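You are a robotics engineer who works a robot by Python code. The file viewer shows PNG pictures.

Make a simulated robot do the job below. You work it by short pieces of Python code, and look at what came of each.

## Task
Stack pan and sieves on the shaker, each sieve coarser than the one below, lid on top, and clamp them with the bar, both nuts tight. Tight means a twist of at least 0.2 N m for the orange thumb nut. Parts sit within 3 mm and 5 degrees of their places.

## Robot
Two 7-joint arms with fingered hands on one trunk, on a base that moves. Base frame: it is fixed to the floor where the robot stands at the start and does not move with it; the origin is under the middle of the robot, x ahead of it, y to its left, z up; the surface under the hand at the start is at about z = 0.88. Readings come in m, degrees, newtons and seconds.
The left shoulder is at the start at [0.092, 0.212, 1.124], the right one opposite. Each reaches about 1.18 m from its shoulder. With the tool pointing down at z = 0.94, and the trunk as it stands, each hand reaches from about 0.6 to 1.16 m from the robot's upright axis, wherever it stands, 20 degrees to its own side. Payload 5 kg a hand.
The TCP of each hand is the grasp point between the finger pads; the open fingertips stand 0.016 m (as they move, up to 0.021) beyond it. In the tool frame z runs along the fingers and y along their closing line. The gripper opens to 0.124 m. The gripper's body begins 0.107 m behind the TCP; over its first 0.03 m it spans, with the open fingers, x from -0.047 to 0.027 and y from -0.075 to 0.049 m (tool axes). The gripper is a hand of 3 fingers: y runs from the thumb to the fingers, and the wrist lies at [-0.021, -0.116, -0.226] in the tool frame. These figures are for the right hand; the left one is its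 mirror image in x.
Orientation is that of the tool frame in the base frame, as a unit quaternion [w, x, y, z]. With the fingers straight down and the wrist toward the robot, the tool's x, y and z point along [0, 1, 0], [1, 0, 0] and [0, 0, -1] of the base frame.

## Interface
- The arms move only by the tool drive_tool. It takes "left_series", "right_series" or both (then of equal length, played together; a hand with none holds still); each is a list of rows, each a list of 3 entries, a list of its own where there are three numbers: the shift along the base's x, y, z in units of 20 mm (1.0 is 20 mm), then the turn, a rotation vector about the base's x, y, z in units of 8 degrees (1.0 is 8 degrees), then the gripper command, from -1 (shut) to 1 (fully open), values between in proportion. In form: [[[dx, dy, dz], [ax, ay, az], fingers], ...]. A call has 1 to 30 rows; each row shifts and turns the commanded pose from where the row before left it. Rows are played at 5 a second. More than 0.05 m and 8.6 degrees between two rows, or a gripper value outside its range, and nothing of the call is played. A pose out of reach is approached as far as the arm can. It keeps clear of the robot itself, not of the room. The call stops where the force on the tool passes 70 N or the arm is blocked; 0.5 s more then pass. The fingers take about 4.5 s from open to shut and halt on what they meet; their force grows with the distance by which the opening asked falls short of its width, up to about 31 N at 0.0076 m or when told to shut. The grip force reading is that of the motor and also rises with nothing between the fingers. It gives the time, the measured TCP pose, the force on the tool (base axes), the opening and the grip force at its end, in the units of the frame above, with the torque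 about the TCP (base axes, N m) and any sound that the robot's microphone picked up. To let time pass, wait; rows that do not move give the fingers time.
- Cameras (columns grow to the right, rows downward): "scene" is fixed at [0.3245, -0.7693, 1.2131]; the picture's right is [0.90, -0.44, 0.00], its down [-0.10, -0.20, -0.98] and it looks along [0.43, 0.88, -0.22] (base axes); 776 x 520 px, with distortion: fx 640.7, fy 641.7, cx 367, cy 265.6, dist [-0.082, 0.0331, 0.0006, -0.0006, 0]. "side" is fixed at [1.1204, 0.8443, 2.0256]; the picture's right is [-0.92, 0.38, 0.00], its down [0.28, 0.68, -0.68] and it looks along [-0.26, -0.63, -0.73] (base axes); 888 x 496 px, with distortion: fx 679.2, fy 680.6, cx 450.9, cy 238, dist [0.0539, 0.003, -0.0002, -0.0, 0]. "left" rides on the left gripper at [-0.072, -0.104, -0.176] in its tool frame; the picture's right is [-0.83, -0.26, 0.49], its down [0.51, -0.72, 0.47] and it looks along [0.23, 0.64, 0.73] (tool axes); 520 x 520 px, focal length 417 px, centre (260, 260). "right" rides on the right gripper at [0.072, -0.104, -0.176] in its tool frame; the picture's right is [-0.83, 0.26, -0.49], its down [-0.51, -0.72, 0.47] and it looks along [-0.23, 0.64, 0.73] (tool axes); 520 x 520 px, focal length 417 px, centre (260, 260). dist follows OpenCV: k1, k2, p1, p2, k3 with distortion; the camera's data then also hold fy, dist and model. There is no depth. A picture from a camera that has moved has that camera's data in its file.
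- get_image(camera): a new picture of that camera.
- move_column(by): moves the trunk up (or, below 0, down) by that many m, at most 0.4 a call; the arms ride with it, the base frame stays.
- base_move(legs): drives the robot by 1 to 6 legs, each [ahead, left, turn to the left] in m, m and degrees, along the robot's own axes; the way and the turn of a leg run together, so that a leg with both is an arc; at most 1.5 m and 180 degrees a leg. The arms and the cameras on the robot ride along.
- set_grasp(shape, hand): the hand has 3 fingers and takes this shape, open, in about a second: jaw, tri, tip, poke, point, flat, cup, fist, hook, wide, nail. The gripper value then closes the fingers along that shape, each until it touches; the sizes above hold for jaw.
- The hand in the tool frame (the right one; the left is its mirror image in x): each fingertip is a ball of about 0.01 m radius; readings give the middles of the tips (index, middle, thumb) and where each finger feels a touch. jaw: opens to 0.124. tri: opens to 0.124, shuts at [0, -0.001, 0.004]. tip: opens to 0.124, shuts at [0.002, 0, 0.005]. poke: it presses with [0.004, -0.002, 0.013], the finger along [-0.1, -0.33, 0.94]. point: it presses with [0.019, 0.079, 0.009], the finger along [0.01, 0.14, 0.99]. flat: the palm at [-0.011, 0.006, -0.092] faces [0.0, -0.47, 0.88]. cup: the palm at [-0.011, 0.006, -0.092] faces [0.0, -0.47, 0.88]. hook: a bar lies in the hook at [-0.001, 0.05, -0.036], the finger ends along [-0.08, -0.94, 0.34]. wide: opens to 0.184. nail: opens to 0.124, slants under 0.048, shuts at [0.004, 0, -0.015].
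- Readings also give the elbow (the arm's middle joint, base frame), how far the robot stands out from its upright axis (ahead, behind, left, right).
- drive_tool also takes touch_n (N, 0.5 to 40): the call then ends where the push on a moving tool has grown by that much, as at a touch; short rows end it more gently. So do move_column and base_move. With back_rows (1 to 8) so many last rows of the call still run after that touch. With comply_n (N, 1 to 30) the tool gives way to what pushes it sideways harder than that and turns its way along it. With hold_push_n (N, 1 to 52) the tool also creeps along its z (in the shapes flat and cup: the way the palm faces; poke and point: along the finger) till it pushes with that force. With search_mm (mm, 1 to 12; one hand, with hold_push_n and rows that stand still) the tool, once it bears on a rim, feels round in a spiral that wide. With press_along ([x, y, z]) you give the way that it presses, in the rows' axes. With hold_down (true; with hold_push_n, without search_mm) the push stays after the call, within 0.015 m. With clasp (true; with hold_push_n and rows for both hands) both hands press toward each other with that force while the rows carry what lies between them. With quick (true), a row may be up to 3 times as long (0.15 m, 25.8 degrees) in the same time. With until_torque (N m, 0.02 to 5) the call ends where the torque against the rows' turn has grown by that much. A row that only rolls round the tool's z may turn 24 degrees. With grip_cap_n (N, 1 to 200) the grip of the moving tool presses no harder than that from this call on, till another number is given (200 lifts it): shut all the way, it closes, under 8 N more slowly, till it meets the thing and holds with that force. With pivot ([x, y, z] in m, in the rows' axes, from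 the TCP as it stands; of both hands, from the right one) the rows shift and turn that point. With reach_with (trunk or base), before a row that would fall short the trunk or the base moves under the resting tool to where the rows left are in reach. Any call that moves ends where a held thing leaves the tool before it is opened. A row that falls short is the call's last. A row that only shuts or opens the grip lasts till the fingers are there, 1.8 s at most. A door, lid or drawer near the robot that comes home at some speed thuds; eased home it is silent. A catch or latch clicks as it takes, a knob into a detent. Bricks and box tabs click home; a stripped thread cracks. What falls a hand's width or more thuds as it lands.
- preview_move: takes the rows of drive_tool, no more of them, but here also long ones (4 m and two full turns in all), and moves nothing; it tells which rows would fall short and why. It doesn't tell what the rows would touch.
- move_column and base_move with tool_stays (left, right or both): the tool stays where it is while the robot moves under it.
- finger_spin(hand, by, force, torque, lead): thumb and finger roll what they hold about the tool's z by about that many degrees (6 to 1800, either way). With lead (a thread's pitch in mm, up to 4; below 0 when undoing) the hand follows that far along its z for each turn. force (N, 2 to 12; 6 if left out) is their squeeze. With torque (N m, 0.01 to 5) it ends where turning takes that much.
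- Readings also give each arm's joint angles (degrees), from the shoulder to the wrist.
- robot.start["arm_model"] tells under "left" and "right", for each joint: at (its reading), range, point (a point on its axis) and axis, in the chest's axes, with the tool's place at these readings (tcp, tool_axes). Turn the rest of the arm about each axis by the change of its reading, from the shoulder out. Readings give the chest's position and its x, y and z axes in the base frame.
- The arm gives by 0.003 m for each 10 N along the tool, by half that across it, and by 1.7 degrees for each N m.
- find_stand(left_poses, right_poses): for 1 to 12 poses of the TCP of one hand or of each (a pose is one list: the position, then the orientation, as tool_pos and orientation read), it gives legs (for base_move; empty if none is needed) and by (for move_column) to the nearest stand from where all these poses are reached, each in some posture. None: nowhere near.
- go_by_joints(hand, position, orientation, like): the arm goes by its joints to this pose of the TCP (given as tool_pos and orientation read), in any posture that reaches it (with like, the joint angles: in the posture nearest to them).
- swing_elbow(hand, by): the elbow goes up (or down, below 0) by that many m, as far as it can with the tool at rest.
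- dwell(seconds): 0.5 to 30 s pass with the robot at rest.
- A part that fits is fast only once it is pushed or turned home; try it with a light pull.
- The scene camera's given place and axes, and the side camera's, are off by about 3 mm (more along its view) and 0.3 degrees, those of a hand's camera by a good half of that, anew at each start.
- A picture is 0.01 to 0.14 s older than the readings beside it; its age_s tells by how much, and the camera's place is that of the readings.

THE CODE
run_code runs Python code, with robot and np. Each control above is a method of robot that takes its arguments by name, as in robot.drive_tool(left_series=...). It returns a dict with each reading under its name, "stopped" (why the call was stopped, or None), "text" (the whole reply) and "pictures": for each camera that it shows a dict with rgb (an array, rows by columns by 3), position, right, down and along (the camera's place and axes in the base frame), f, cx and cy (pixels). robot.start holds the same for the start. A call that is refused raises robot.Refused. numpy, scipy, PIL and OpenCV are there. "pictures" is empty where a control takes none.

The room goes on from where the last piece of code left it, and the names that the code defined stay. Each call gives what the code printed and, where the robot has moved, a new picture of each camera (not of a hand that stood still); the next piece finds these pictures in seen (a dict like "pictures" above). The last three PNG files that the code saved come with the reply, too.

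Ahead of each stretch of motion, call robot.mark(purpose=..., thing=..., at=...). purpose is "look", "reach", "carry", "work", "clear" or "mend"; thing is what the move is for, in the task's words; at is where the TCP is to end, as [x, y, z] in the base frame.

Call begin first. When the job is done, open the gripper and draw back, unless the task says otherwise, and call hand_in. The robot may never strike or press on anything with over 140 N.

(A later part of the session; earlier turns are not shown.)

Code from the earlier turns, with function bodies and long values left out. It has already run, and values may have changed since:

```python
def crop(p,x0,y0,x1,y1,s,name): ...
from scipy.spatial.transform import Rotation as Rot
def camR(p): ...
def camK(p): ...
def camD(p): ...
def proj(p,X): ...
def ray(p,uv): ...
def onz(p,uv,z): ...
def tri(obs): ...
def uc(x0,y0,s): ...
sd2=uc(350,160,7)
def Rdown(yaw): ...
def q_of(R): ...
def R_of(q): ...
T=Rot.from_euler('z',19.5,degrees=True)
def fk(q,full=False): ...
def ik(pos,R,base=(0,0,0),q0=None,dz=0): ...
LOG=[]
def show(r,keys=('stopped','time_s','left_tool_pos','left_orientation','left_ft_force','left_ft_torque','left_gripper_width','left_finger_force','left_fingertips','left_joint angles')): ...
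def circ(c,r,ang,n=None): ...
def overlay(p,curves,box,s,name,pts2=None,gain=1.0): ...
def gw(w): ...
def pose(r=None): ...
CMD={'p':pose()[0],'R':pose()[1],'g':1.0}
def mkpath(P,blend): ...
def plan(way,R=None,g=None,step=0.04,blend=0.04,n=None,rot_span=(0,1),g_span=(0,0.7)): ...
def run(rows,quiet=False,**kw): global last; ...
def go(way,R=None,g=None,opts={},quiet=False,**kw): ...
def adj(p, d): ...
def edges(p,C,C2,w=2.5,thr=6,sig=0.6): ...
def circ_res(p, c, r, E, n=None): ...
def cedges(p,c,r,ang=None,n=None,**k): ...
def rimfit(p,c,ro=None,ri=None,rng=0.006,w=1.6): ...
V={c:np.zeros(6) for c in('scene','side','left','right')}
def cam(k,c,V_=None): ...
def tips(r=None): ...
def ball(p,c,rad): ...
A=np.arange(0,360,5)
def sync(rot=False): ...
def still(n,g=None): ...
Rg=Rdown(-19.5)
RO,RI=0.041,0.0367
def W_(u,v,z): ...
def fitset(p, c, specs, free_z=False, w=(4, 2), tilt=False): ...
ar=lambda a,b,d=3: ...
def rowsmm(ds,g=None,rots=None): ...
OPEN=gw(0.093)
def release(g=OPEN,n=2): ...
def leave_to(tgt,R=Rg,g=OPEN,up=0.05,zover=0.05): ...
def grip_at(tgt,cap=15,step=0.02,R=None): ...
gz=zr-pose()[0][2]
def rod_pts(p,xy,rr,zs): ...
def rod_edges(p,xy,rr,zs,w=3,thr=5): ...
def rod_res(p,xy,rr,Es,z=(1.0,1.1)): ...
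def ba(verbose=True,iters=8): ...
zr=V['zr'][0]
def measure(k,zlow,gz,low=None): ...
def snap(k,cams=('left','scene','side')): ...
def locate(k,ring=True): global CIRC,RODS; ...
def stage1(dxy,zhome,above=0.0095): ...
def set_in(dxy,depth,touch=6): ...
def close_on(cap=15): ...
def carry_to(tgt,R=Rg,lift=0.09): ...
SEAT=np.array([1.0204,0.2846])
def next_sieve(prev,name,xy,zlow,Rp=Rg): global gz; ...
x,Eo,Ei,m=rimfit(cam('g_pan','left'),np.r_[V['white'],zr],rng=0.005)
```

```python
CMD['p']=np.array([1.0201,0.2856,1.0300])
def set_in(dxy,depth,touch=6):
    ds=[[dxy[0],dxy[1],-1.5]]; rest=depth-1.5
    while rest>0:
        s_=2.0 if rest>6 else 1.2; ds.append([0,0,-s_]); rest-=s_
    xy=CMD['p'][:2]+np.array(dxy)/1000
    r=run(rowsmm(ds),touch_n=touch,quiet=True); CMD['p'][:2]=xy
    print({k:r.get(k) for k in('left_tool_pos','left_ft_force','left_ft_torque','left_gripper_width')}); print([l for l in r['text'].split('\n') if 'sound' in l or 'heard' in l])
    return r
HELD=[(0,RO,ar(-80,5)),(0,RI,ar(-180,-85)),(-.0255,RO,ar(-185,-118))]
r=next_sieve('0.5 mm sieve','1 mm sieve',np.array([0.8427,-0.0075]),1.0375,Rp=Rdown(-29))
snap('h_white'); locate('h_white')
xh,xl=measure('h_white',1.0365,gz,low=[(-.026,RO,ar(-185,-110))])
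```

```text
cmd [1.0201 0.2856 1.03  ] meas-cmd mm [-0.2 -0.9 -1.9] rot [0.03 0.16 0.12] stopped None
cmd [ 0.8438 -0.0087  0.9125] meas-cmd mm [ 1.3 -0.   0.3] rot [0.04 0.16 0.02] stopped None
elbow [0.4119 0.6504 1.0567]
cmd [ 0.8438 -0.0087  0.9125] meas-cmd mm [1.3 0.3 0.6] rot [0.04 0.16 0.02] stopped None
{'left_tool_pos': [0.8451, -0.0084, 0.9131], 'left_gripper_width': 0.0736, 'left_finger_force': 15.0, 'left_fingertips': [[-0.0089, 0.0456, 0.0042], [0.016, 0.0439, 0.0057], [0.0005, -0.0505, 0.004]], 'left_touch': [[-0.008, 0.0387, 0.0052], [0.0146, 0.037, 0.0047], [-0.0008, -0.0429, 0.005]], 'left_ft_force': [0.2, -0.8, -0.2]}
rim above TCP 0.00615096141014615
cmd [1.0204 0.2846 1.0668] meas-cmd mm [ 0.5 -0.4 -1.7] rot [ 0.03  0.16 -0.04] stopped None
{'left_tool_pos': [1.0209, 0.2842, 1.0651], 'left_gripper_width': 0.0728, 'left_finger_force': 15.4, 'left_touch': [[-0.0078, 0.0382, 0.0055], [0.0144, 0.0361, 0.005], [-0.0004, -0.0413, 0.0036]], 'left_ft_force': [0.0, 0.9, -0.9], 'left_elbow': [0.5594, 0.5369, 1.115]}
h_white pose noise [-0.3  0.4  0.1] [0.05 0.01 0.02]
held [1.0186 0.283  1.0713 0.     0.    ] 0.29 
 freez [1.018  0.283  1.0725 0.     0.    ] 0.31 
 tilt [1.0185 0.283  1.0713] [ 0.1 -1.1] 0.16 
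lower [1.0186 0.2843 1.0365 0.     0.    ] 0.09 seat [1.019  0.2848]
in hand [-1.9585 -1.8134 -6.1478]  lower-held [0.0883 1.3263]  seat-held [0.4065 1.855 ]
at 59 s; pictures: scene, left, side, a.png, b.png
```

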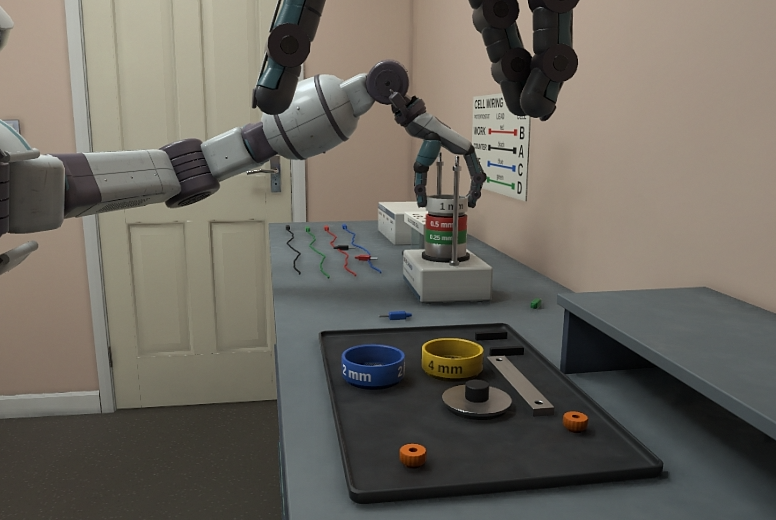

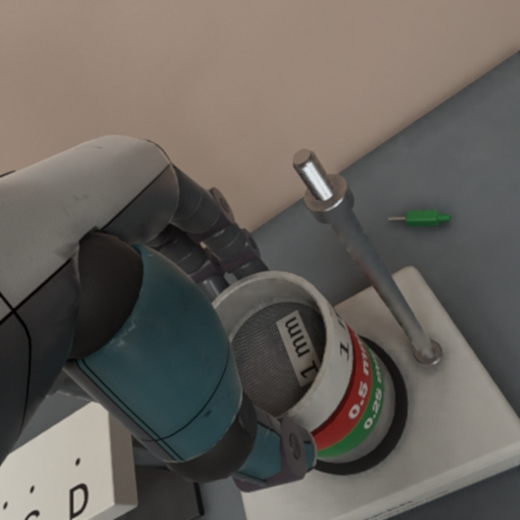

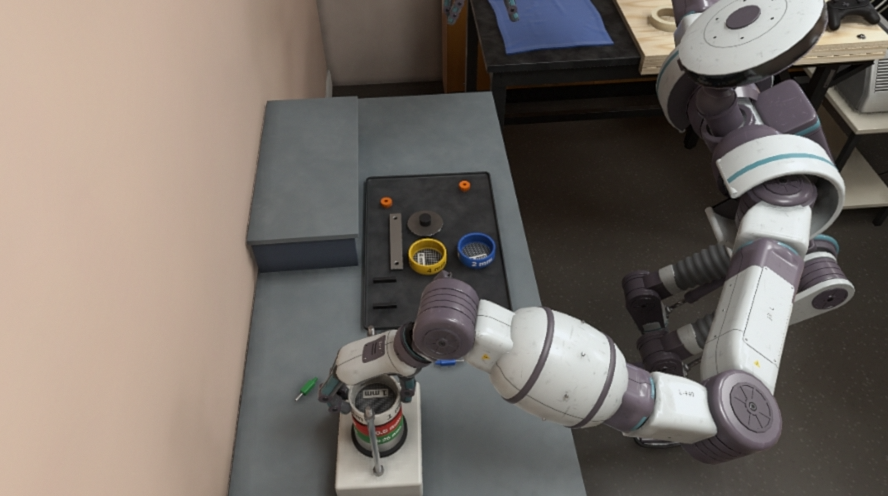

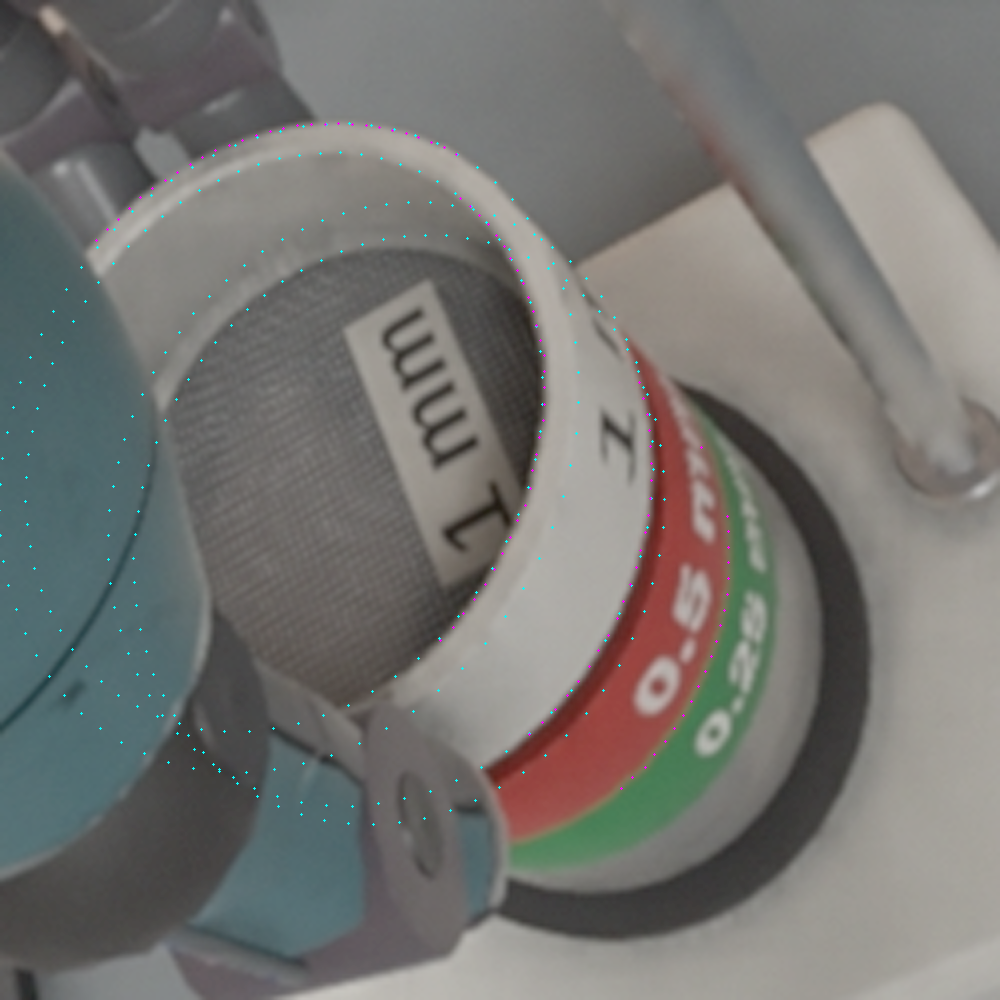

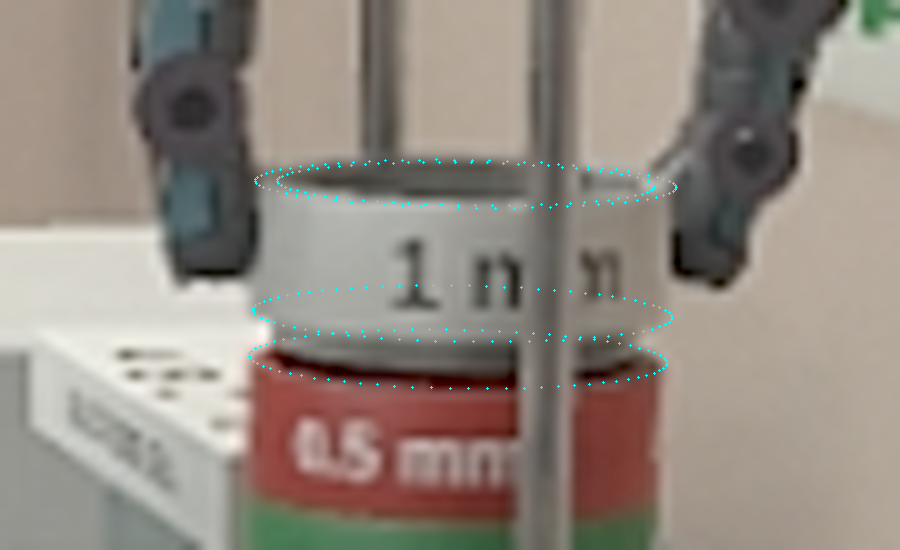

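```python
CMD['p'][2]-=0.001
r=set_in([0.1,1.3],12)
snap('t_white'); locate('t_white')
xh,xl=measure('t_white',1.0365,gz,low=[(-.026,RO,ar(-185,-110))])
```

```text
cmd [1.0205 0.2859 1.0535] meas-cmd mm [ 0.  -1.3  1.9] rot [ 0.03  0.16 -0.04] stopped None
{'left_tool_pos': [1.0205, 0.2846, 1.0554], 'left_ft_force': [1.8, -0.4, 2.8], 'left_ft_torque': [-0.04, 0.06, -0.01], 'left_gripper_width': 0.0728}
[]
t_white pose noise [-0.1  0.1 -0. ] [0.01 0.   0.01]
held [1.0171 0.2844 1.0616 0.     0.    ] 0.21 
 freez [1.0171 0.2844 1.0617 0.     0.    ] 0.21 
 tilt [1.017  0.2844 1.0616] [ 0.4 -0.6] 0.12 
lower [1.0205 0.2844 1.0365 0.     0.    ] 0.32 seat [1.019  0.2848]
in hand [-1.3435 -3.1108 -6.1444]  lower-held [3.3925 0.0205]  seat-held [1.8212 0.4103]
at 61 s; pictures: scene, left, side, a.png, b.png
```

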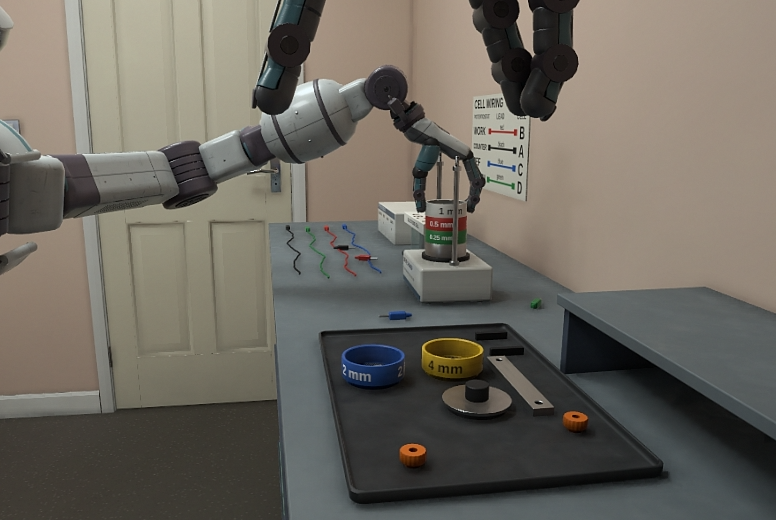

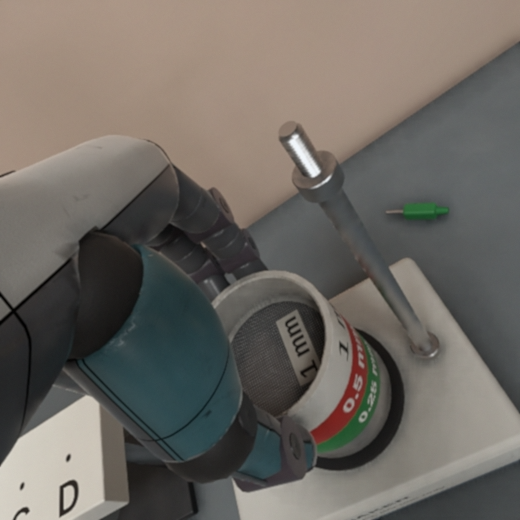

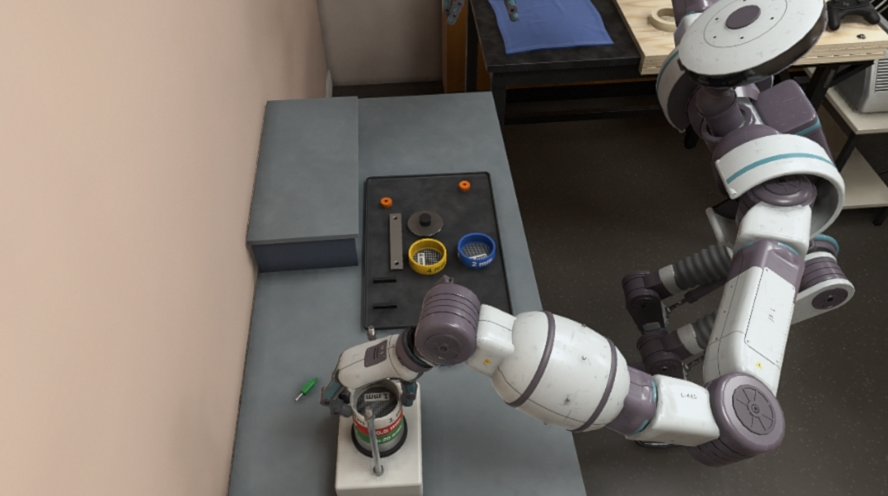

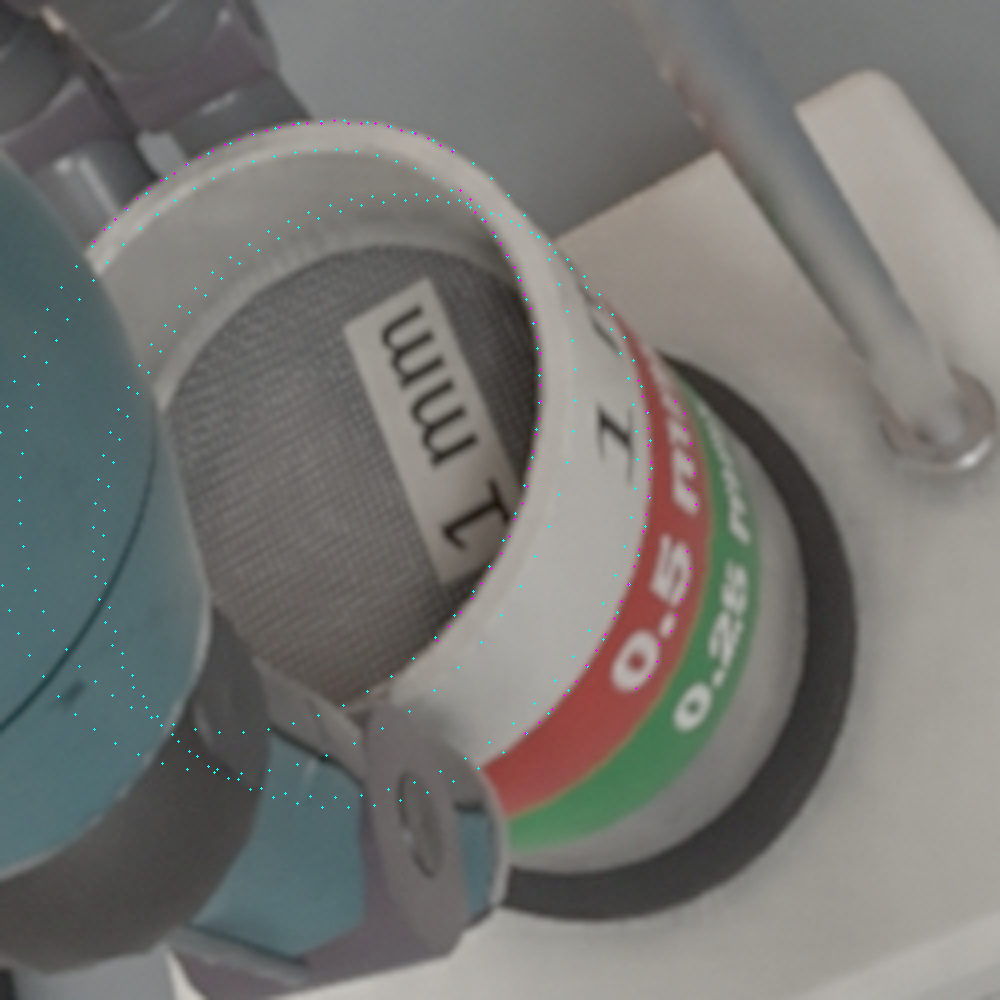

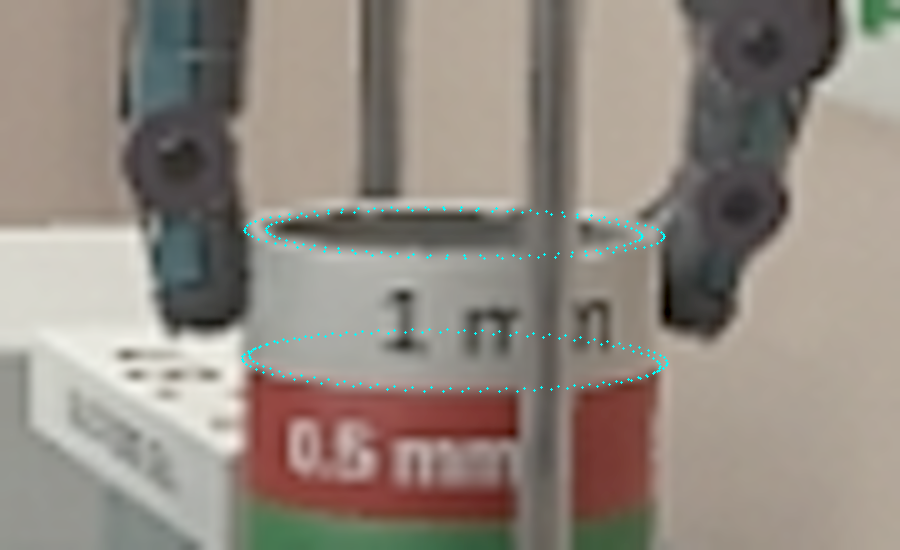

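```python
CMD['p'][:2]+=[0,-0.0006]
SEAT=np.array([1.0207,0.2849])
r=next_sieve('1 mm sieve','2 mm sieve',V['blue'],1.0635,Rp=Rdown(-59))
snap('h_blue'); locate('h_blue')
xh,xl=measure('h_blue',1.0625,gz,low=[(-.026,RO,ar(-185,-110))])
```

```text
cmd [1.0205 0.2853 1.0535] meas-cmd mm [ 0.  -0.7  1.8] rot [ 0.03  0.16 -0.04] stopped None
cmd [ 0.6806 -0.0694  0.9125] meas-cmd mm [-0.6  1.9  1.5] rot [-0.09  0.33  0.1 ] stopped None
elbow [0.4147 0.6444 1.0434]
cmd [ 0.6806 -0.0694  0.9125] meas-cmd mm [-0.4  1.9  1.4] rot [-0.09  0.33  0.1 ] stopped None
{'left_tool_pos': [0.6802, -0.0675, 0.9139], 'left_gripper_width': 0.0731, 'left_finger_force': 15.4, 'left_fingertips': [[-0.0086, 0.0461, 0.0049], [0.0158, 0.0461, 0.0044], [-0.0002, -0.0489, 0.0036]], 'left_touch': [[-0.0061, 0.0404, 0.0048], [0.0128, 0.0394, 0.0053], [-0.0001, -0.0412, 0.0033]], 'left_ft_force': [-0.7, -0.3, -0.2]}
rim above TCP 0.005150961410146038
cmd [1.0207 0.2849 1.0938] meas-cmd mm [-1.4  0.7 -0.6] rot [0.12 0.23 0.22] stopped None
{'left_tool_pos': [1.0193, 0.2856, 1.0932], 'left_gripper_width': 0.0727, 'left_finger_force': 14.8, 'left_touch': [[-0.0054, 0.0392, 0.0056], [0.0125, 0.0391, 0.0051], [-0.0013, -0.0412, 0.0034]], 'left_ft_force': [0.1, 0.0, 0.1], 'left_elbow': [0.567, 0.5335, 1.1221]}
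h_blue pose noise [-0.1  0.2 -0. ] [ 0.04  0.01 -0.01]
held [1.0162 0.2855 1.0984 0.     0.    ] 0.45 
 freez [1.0165 0.2854 1.0977 0.     0.    ] 0.53 
 tilt [1.0166 0.285  1.0984] [0.4 1.4] 0.51 
lower [1.0169 0.2845 1.0625 0.     0.    ] 0.05 seat [1.019  0.2848]
in hand [-1.1428 -2.9235 -5.1432]  lower-held [ 0.7635 -0.9542]  seat-held [ 2.8064 -0.7092]
at 73 s; pictures: scene, left, side, a.png, b.png
```

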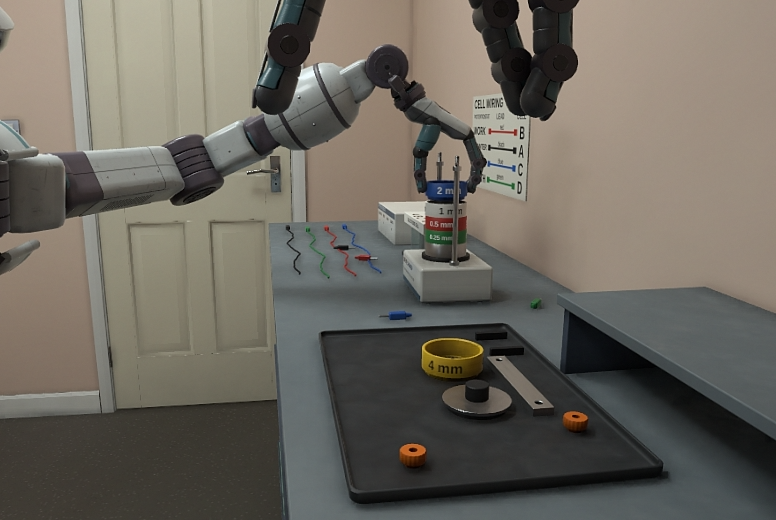

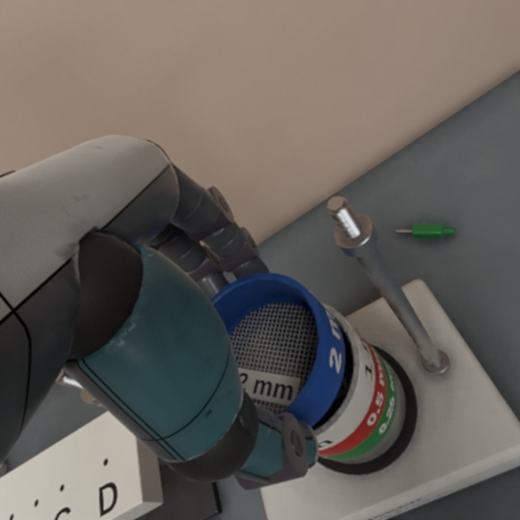

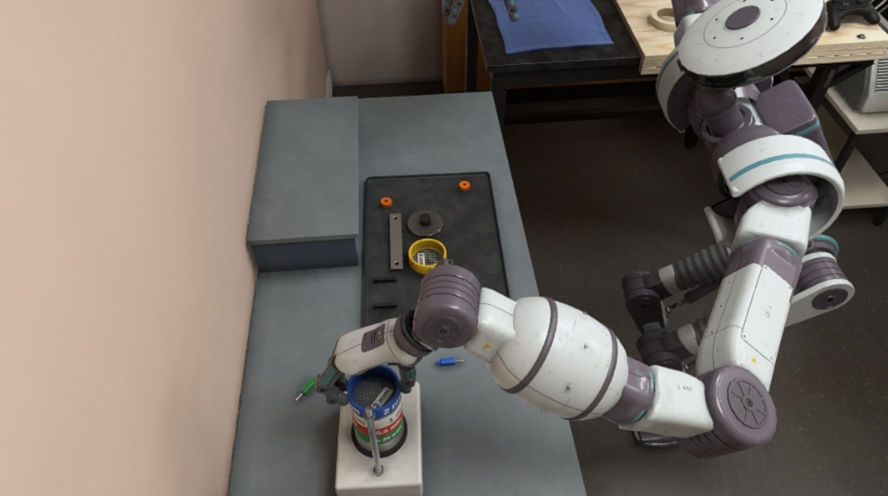

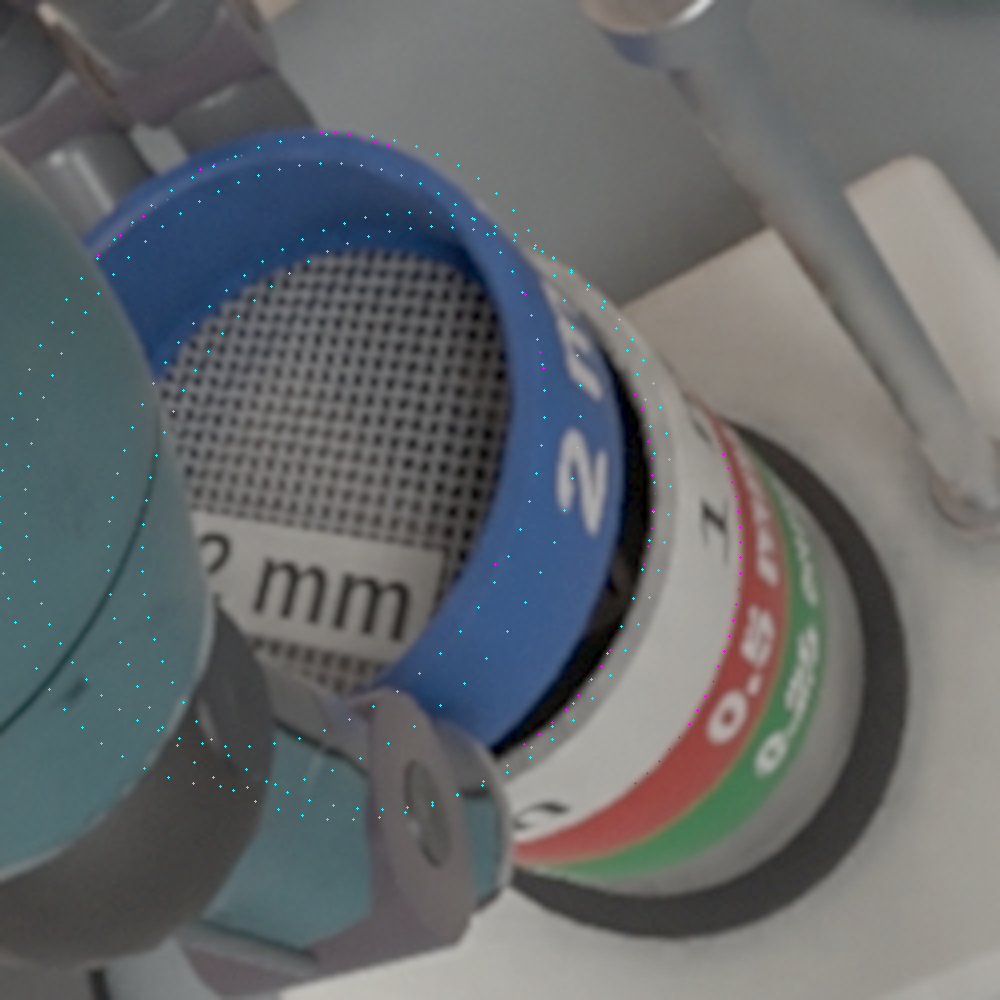

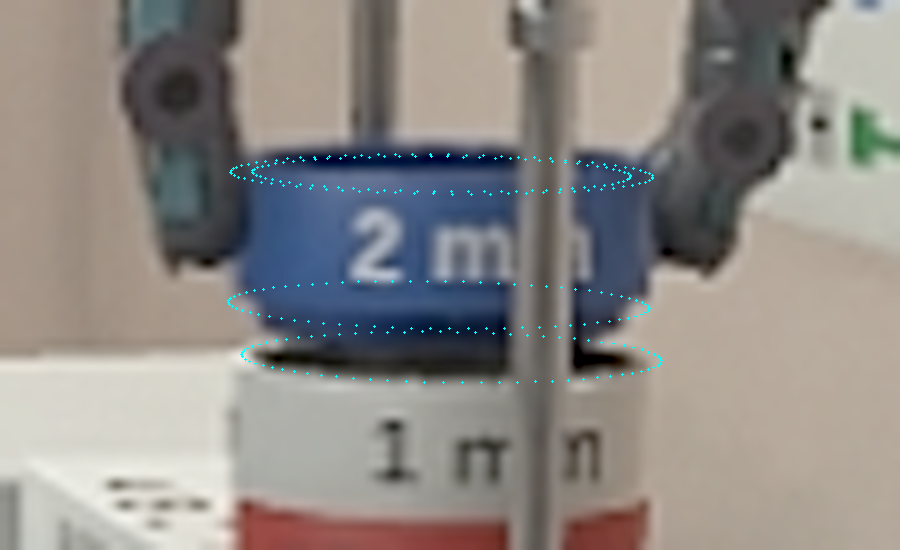

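```python
def measure(k,zlow,gz,low=None,x0=0,y0=-0.002):
    p=cam(k,'left'); tp,tR=pose(); best=None
    for xx in (-0.003,-0.0015,0,0.0015,0.003,0.0045):
        xt,E1,mt=fitset(p,tp+tR.apply([xx,y0,-gz]),HELD,w=(5,3,2),tilt=True)
        sc_=len(E1)/(mt+0.15)
        if best is None or sc_>best[0]: best=(sc_,xt,E1,mt)
    _,xt,E1,mt=best
    xh,_,m1=fitset(p,xt[:3],HELD,w=(3,2)); xz,_,mz=fitset(p,xt[:3],HELD,w=(3,2,2),free_z=True,tilt=True)
    xl,E2,m2=fitset(p,[*V['seat'],zlow],low or [(0,RO,ar(-185,-112))],w=(3,2))
    bot=lambda x:x[:3]+Rot.from_rotvec([x[3],x[4],0]).apply([0,0,-.03])
    print('held',xh[:3],m1,'\n tilt',xt[:3],np.degrees(xt[3:]).round(1),mt,len(E1),'bottom',bot(xt),'\n free',xz[:3],np.degrees(xz[3:]).round(1),mz,'bottom',bot(xz),'\nlower',xl[:3],m2,'seat',V['seat'])
    print('in hand',tR.inv().apply(xt[:3]-tp)*1000,' lower-bottom',(xl[:2]-bot(xt)[:2])*1000,' seat-bottom',(V['seat']-bot(xt)[:2])*1000)
    Q=Rot.from_rotvec([xt[3],xt[4],0])
    cur=[circ(xt[:3],RO,A,xt[3:]),circ(xt[:3],RI,A,xt[3:]),circ(xt[:3]+Q.apply([0,0,-.0255]),RO,A,xt[3:]),circ(xl[:3],RO,A)]
    overlay(p,cur,(190,240,440,490),4,'a.png',np.r_[E1,E2],gain=1.6)
    u=proj(cam(k,'scene'),[*V['seat'],zlow+.01])[0].astype(int)
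    overlay(cam(k,'scene'),cur,(u[0]-45,u[1]-30,u[0]+45,u[1]+25),10,'b.png',gain=1.5)
    return xt,xl
xh,xl=measure('h_blue',1.0625,gz,low=[(-.026,RO,ar(-185,-110)),(0,RI,ar(-185,-110))])
```

```text
held [1.0197 0.2877 1.0984] 0.31 
 tilt [1.0197 0.2878 1.0984] [-0.9 -1.3] 0.22 80 bottom [1.0204 0.2873 1.0684] 
 free [1.0188 0.2878 1.1   ] [ 0.1 -0.9] 0.2 bottom [1.0193 0.2879 1.07  ] 
lower [1.0197 0.2827 1.0625] 0.67 seat [1.019  0.2848]
in hand [ 2.2343 -0.3754 -5.1576]  lower-bottom [-0.6717 -4.6839]  seat-bottom [-1.4029 -2.582 ]
at 73 s; pictures: a.png, b.png
```

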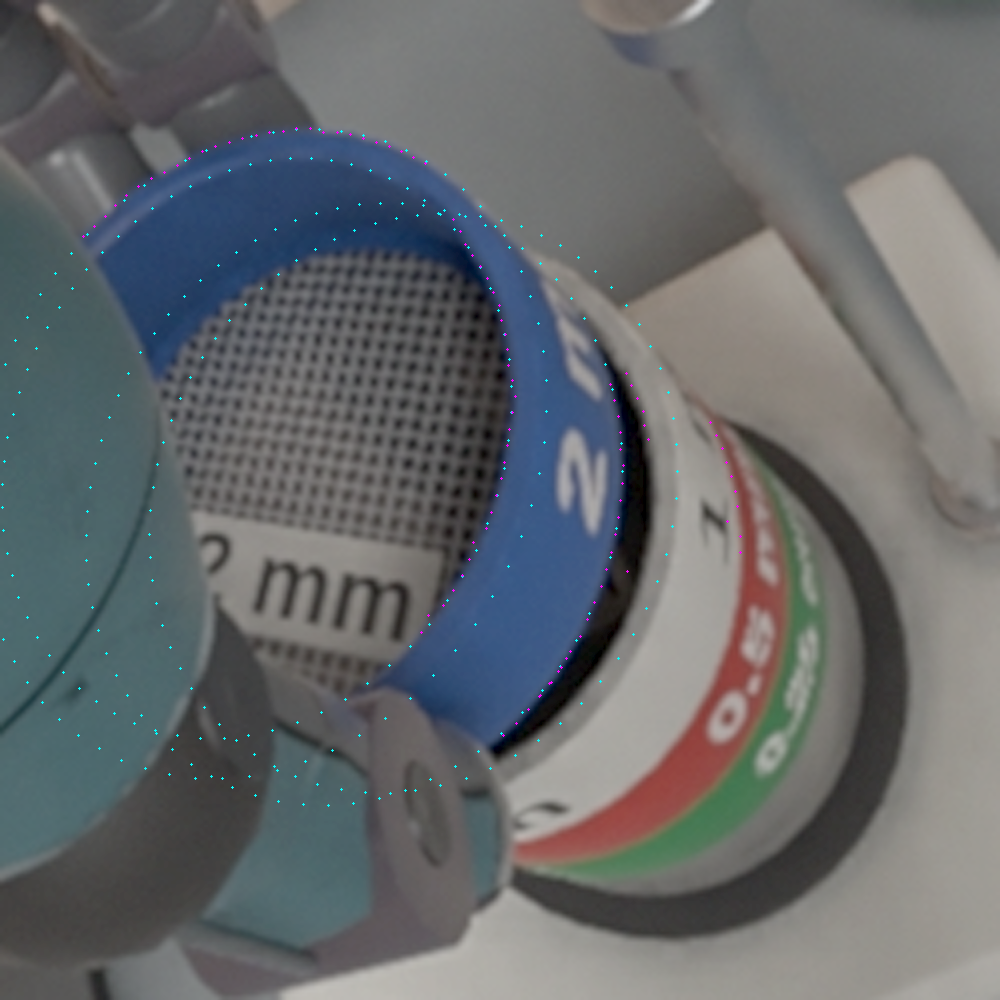

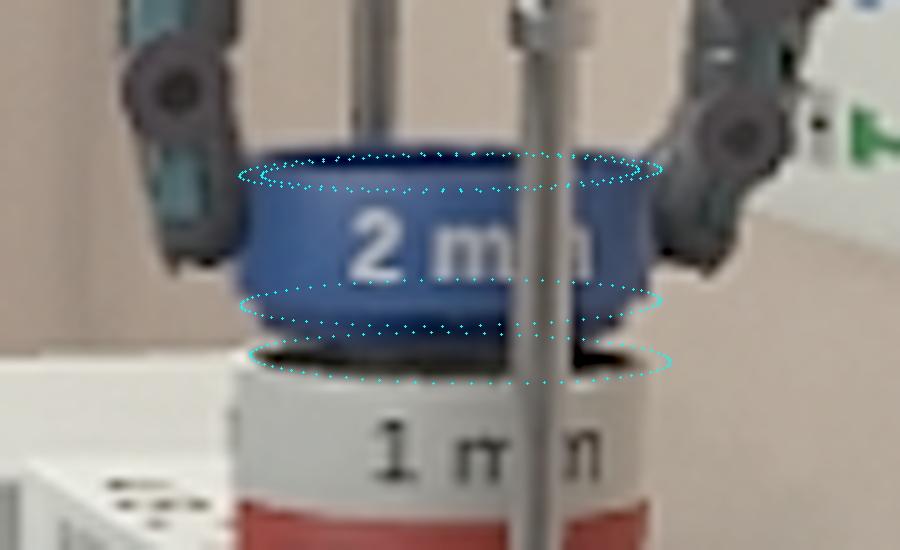

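```python
def set_rows(ds,touch=6):
    xy=CMD['p'][:2]+np.array(ds)[:,:2].sum(0)/1000
    r=run(rowsmm(ds),touch_n=touch,quiet=True); CMD['p'][:2]=xy
    print({k:r.get(k) for k in('left_tool_pos','left_ft_force','left_ft_torque','left_gripper_width')}); print([l for l in r['text'].split('\n') if 'sound' in l or 'heard' in l])
    return r
r=set_rows([[-1.0,-2.0,-1.5],[-0.7,-1.1,-1.5],[0,0,-2],[0,0,-2],[0,0,-1.5],[0.8,0.1,-1.0],[0.8,0.1,-1.0],[0,0,-1.2],[0,0,-1.2],[0,0,-1.2]])
snap('t_blue'); locate('t_blue'); gz=0.0062
xh,xl=measure('t_blue',1.0625,gz,low=[(-.026,RO,ar(-185,-110))])
```

```text
cmd [1.0206 0.282  1.0797] meas-cmd mm [-0.8  0.   1. ] rot [0.03 0.16 0.22] stopped None
{'left_tool_pos': [1.0198, 0.282, 1.0807], 'left_ft_force': [0.2, 0.2, 1.4], 'left_ft_torque': [-0.03, -0.01, 0.01], 'left_gripper_width': 0.0735}
[]
t_blue pose noise [ 0.3  0.2 -0.2] [ 0.06 -0.05 -0.  ]
held [1.0211 0.2852 1.0869] 0.41 
 tilt [1.021  0.2854 1.0869] [ 0.8 -0.9] 0.14 81 bottom [1.0214 0.2858 1.0569] 
 free [1.0209 0.2853 1.0871] [ 1.  -0.7] 0.14 bottom [1.0212 0.2859 1.0571] 
lower [1.0197 0.2851 1.0625] 0.04 seat [1.0191 0.2848]
in hand [ 3.5493 -0.0323 -6.2057]  lower-bottom [-1.7486 -0.6963]  seat-bottom [-2.3007 -1.0346]
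at 76 s; pictures: scene, left, side, a.png, b.png
```

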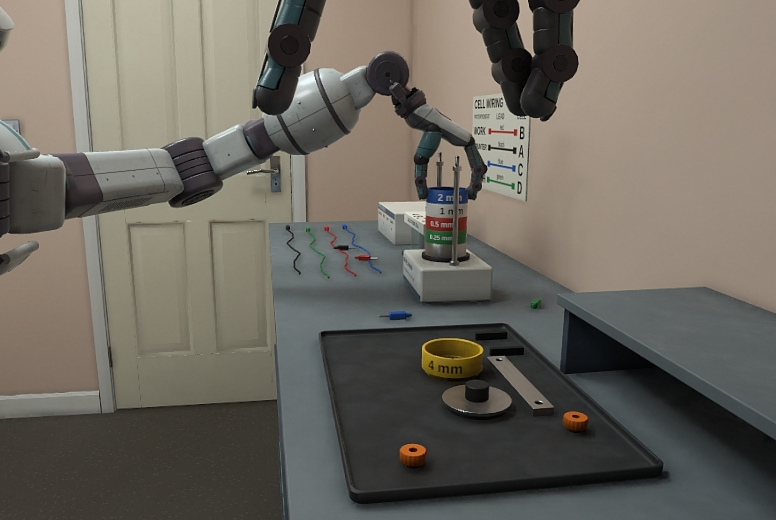

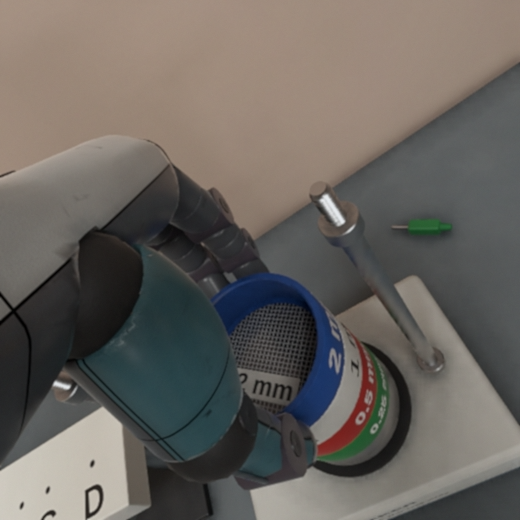

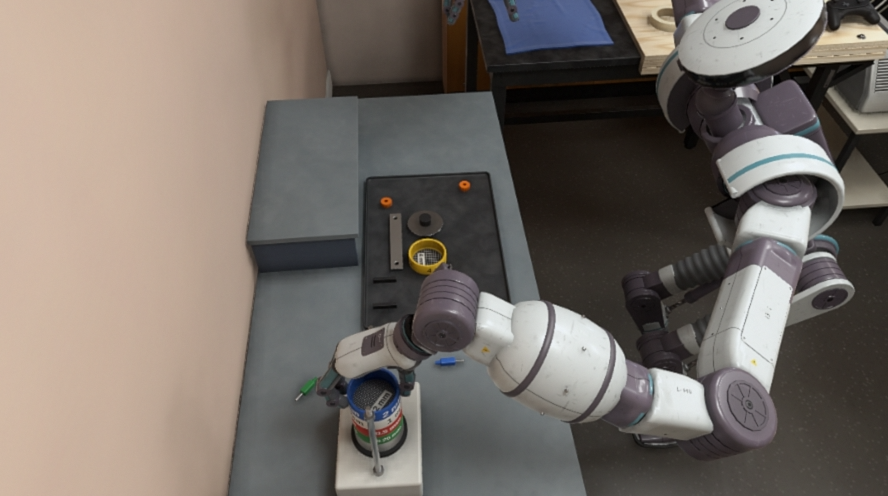

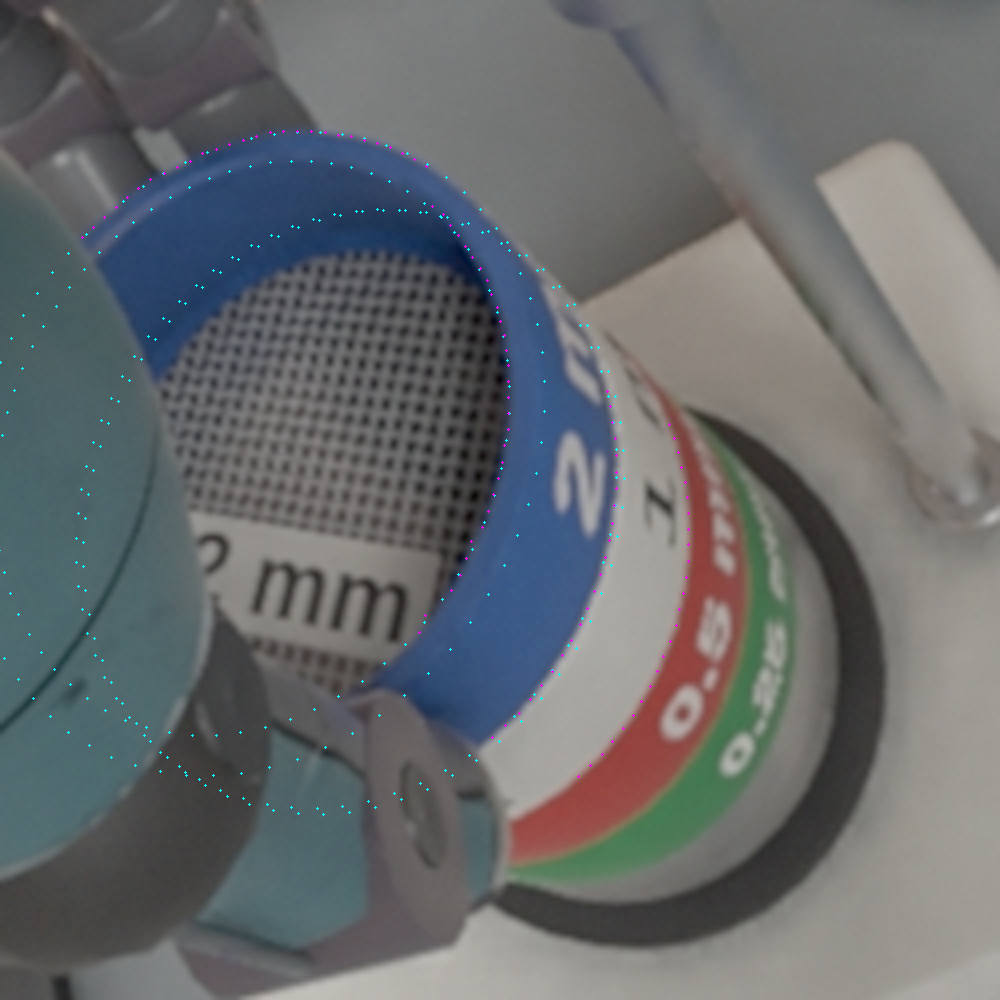

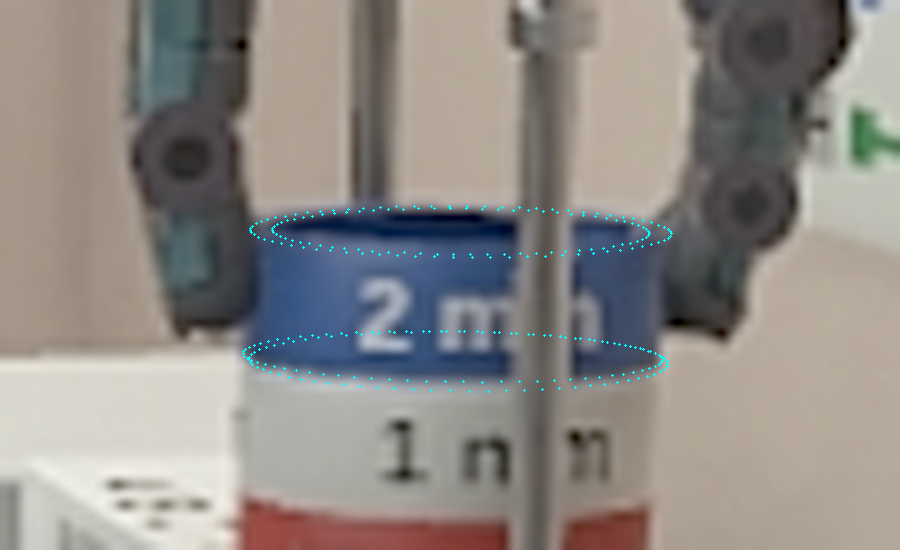

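```python
SEAT=np.array([1.0207,0.2838])
r=next_sieve('2 mm sieve','4 mm sieve',V['yellow'],1.0895,Rp=Rdown(-69))
snap('h_yel'); locate('h_yel')
xh,xl=measure('h_yel',1.0885,gz,low=[(-.026,RO,ar(-185,-110))])
```

```text
cmd [1.0206 0.282  1.0797] meas-cmd mm [-0.4  0.6 -0.1] rot [0.12 0.23 0.22] stopped None
cmd [ 0.7873 -0.0938  0.9125] meas-cmd mm [ 0.6 -1.8  0.1] rot [-0.04  0.23 -0.13] stopped None
elbow [0.4517 0.6107 1.0326]
cmd [ 0.7873 -0.0938  0.9125] meas-cmd mm [-0.4 -0.7  0.2] rot [-0.04  0.23 -0.13] stopped None
{'left_tool_pos': [0.7869, -0.0945, 0.9127], 'left_gripper_width': 0.074, 'left_finger_force': 14.6, 'left_fingertips': [[-0.0096, 0.0483, 0.0045], [0.0162, 0.0468, 0.0051], [-0.0003, -0.047, 0.0043]], 'left_touch': [[-0.0078, 0.0409, 0.0047], [0.0141, 0.0404, 0.0049], [-0.0007, -0.0393, 0.0041]], 'left_ft_force': [-0.1, -0.6, 0.2]}
rim above TCP 0.006450961410146117
cmd [1.0207 0.2838 1.1185] meas-cmd mm [-1.   0.4  1.4] rot [-0.19 -0.13 -0.29] stopped None
{'left_tool_pos': [1.0197, 0.2842, 1.1199], 'left_gripper_width': 0.0743, 'left_finger_force': 15.5, 'left_touch': [[-0.008, 0.0393, 0.0047], [0.0144, 0.0404, 0.0051], [-0.0012, -0.0397, 0.004]], 'left_ft_force': [-1.2, -0.5, -0.7], 'left_elbow': [0.5739, 0.5263, 1.1306]}
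h_yel pose noise [ 0.4 -0.1 -0.1] [-0.   -0.08  0.02]
held [1.0201 0.2868 1.1263] 0.23 
 tilt [1.02   0.2869 1.1263] [-0.1 -0.6] 0.16 83 bottom [1.0204 0.2869 1.0963] 
 free [1.0198 0.2869 1.1268] [ 0.2 -0.5] 0.14 bottom [1.02   0.287  1.0968] 
lower [1.0199 0.2857 1.0885] 0.08 seat [1.0192 0.2848]
in hand [ 2.6478 -0.5932 -6.449 ]  lower-bottom [-0.4283 -1.1503]  seat-bottom [-1.1564 -2.0919]
at 87 s; pictures: scene, left, side, a.png, b.png
```

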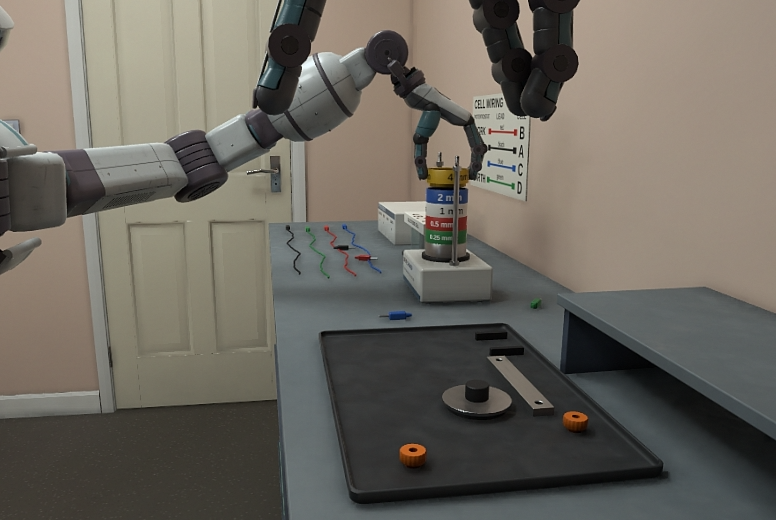

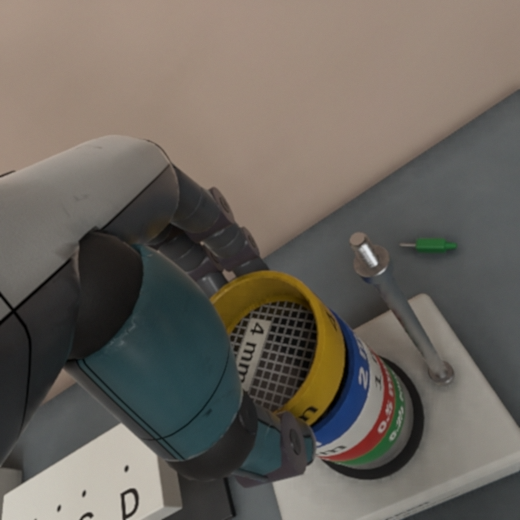

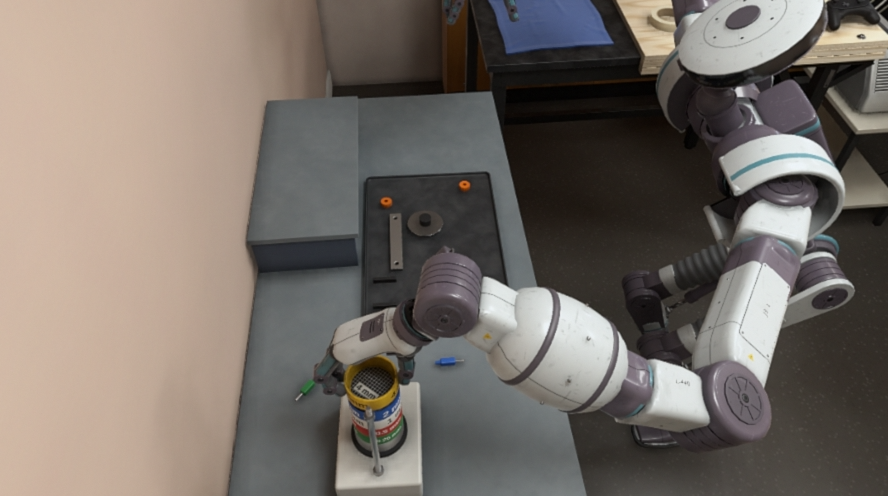

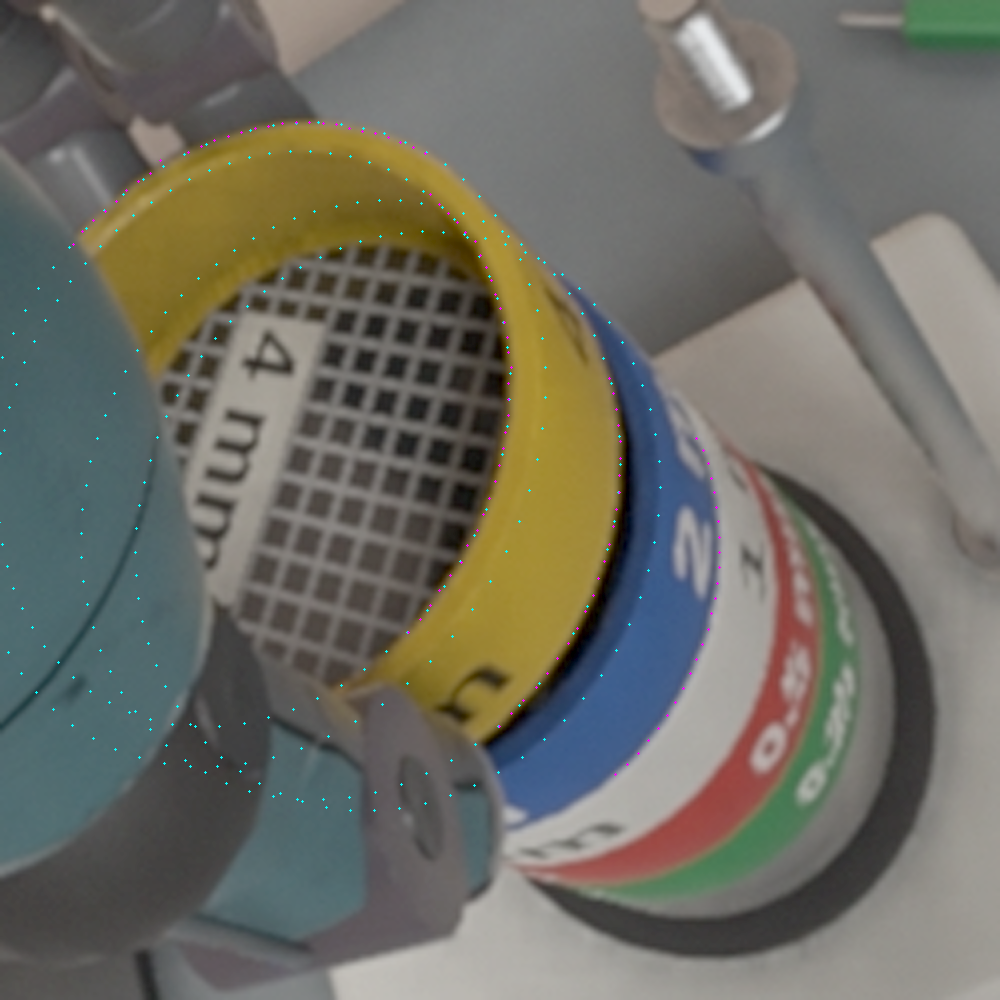

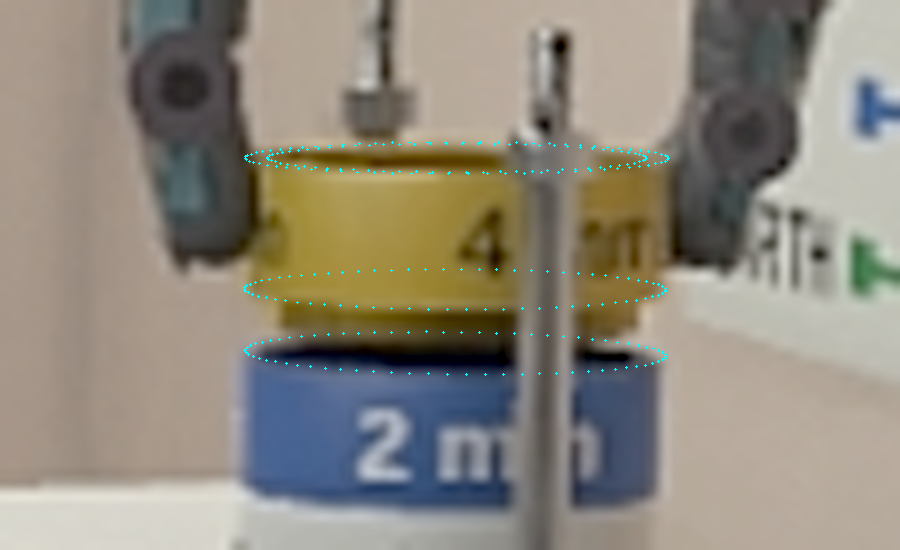

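```python
r=set_rows([[-0.6,-1.3,-2],[0,0,-2],[0,0,-2],[0,0,-2],[-0.3,-0.3,-1.5],[0,0,-1.2],[0,0,-1.2],[0,0,-1.2],[0,0,-1.0]])
snap('t_yel'); locate('t_yel')
xh,xl=measure('t_yel',1.0885,gz,low=[(-.026,RO,ar(-185,-110))])
p=cam('at_4 mm sieve','left')
overlay(p,[circ(V['knob'],.0135,A),circ([*V['knob'][:2],.897],.041,A),V['holeA'],V['holeB']],(0,0,520,520),2,'c.png',gain=1.6)
```

```text
cmd [1.0198 0.2822 1.1044] meas-cmd mm [-0.6  0.9  3.1] rot [-0.19 -0.13 -0.29] stopped None
{'left_tool_pos': [1.0192, 0.2831, 1.1075], 'left_ft_force': [0.5, -0.1, 4.4], 'left_ft_torque': [0.05, 0.13, -0.01], 'left_gripper_width': 0.0734}
[]
t_yel pose noise [ 0.1 -0.6  0.1] [-0.1   0.04 -0.02]
held [1.0193 0.2843 1.1139] 0.31 
 tilt [1.0192 0.2844 1.1139] [-0.2 -1. ] 0.13 84 bottom [1.0197 0.2843 1.0839] 
 free [1.0189 0.2844 1.1146] [ 0.2 -0.8] 0.11 bottom [1.0193 0.2845 1.0846] 
lower [1.0197 0.2849 1.0885] 0.07 seat [1.0192 0.2848]
in hand [ 1.245  -0.3978 -6.4486]  lower-bottom [-0.0069  0.5846]  seat-bottom [-0.5718  0.4899]
at 89 s; pictures: scene, left, side, a.png, b.png, c.png
```

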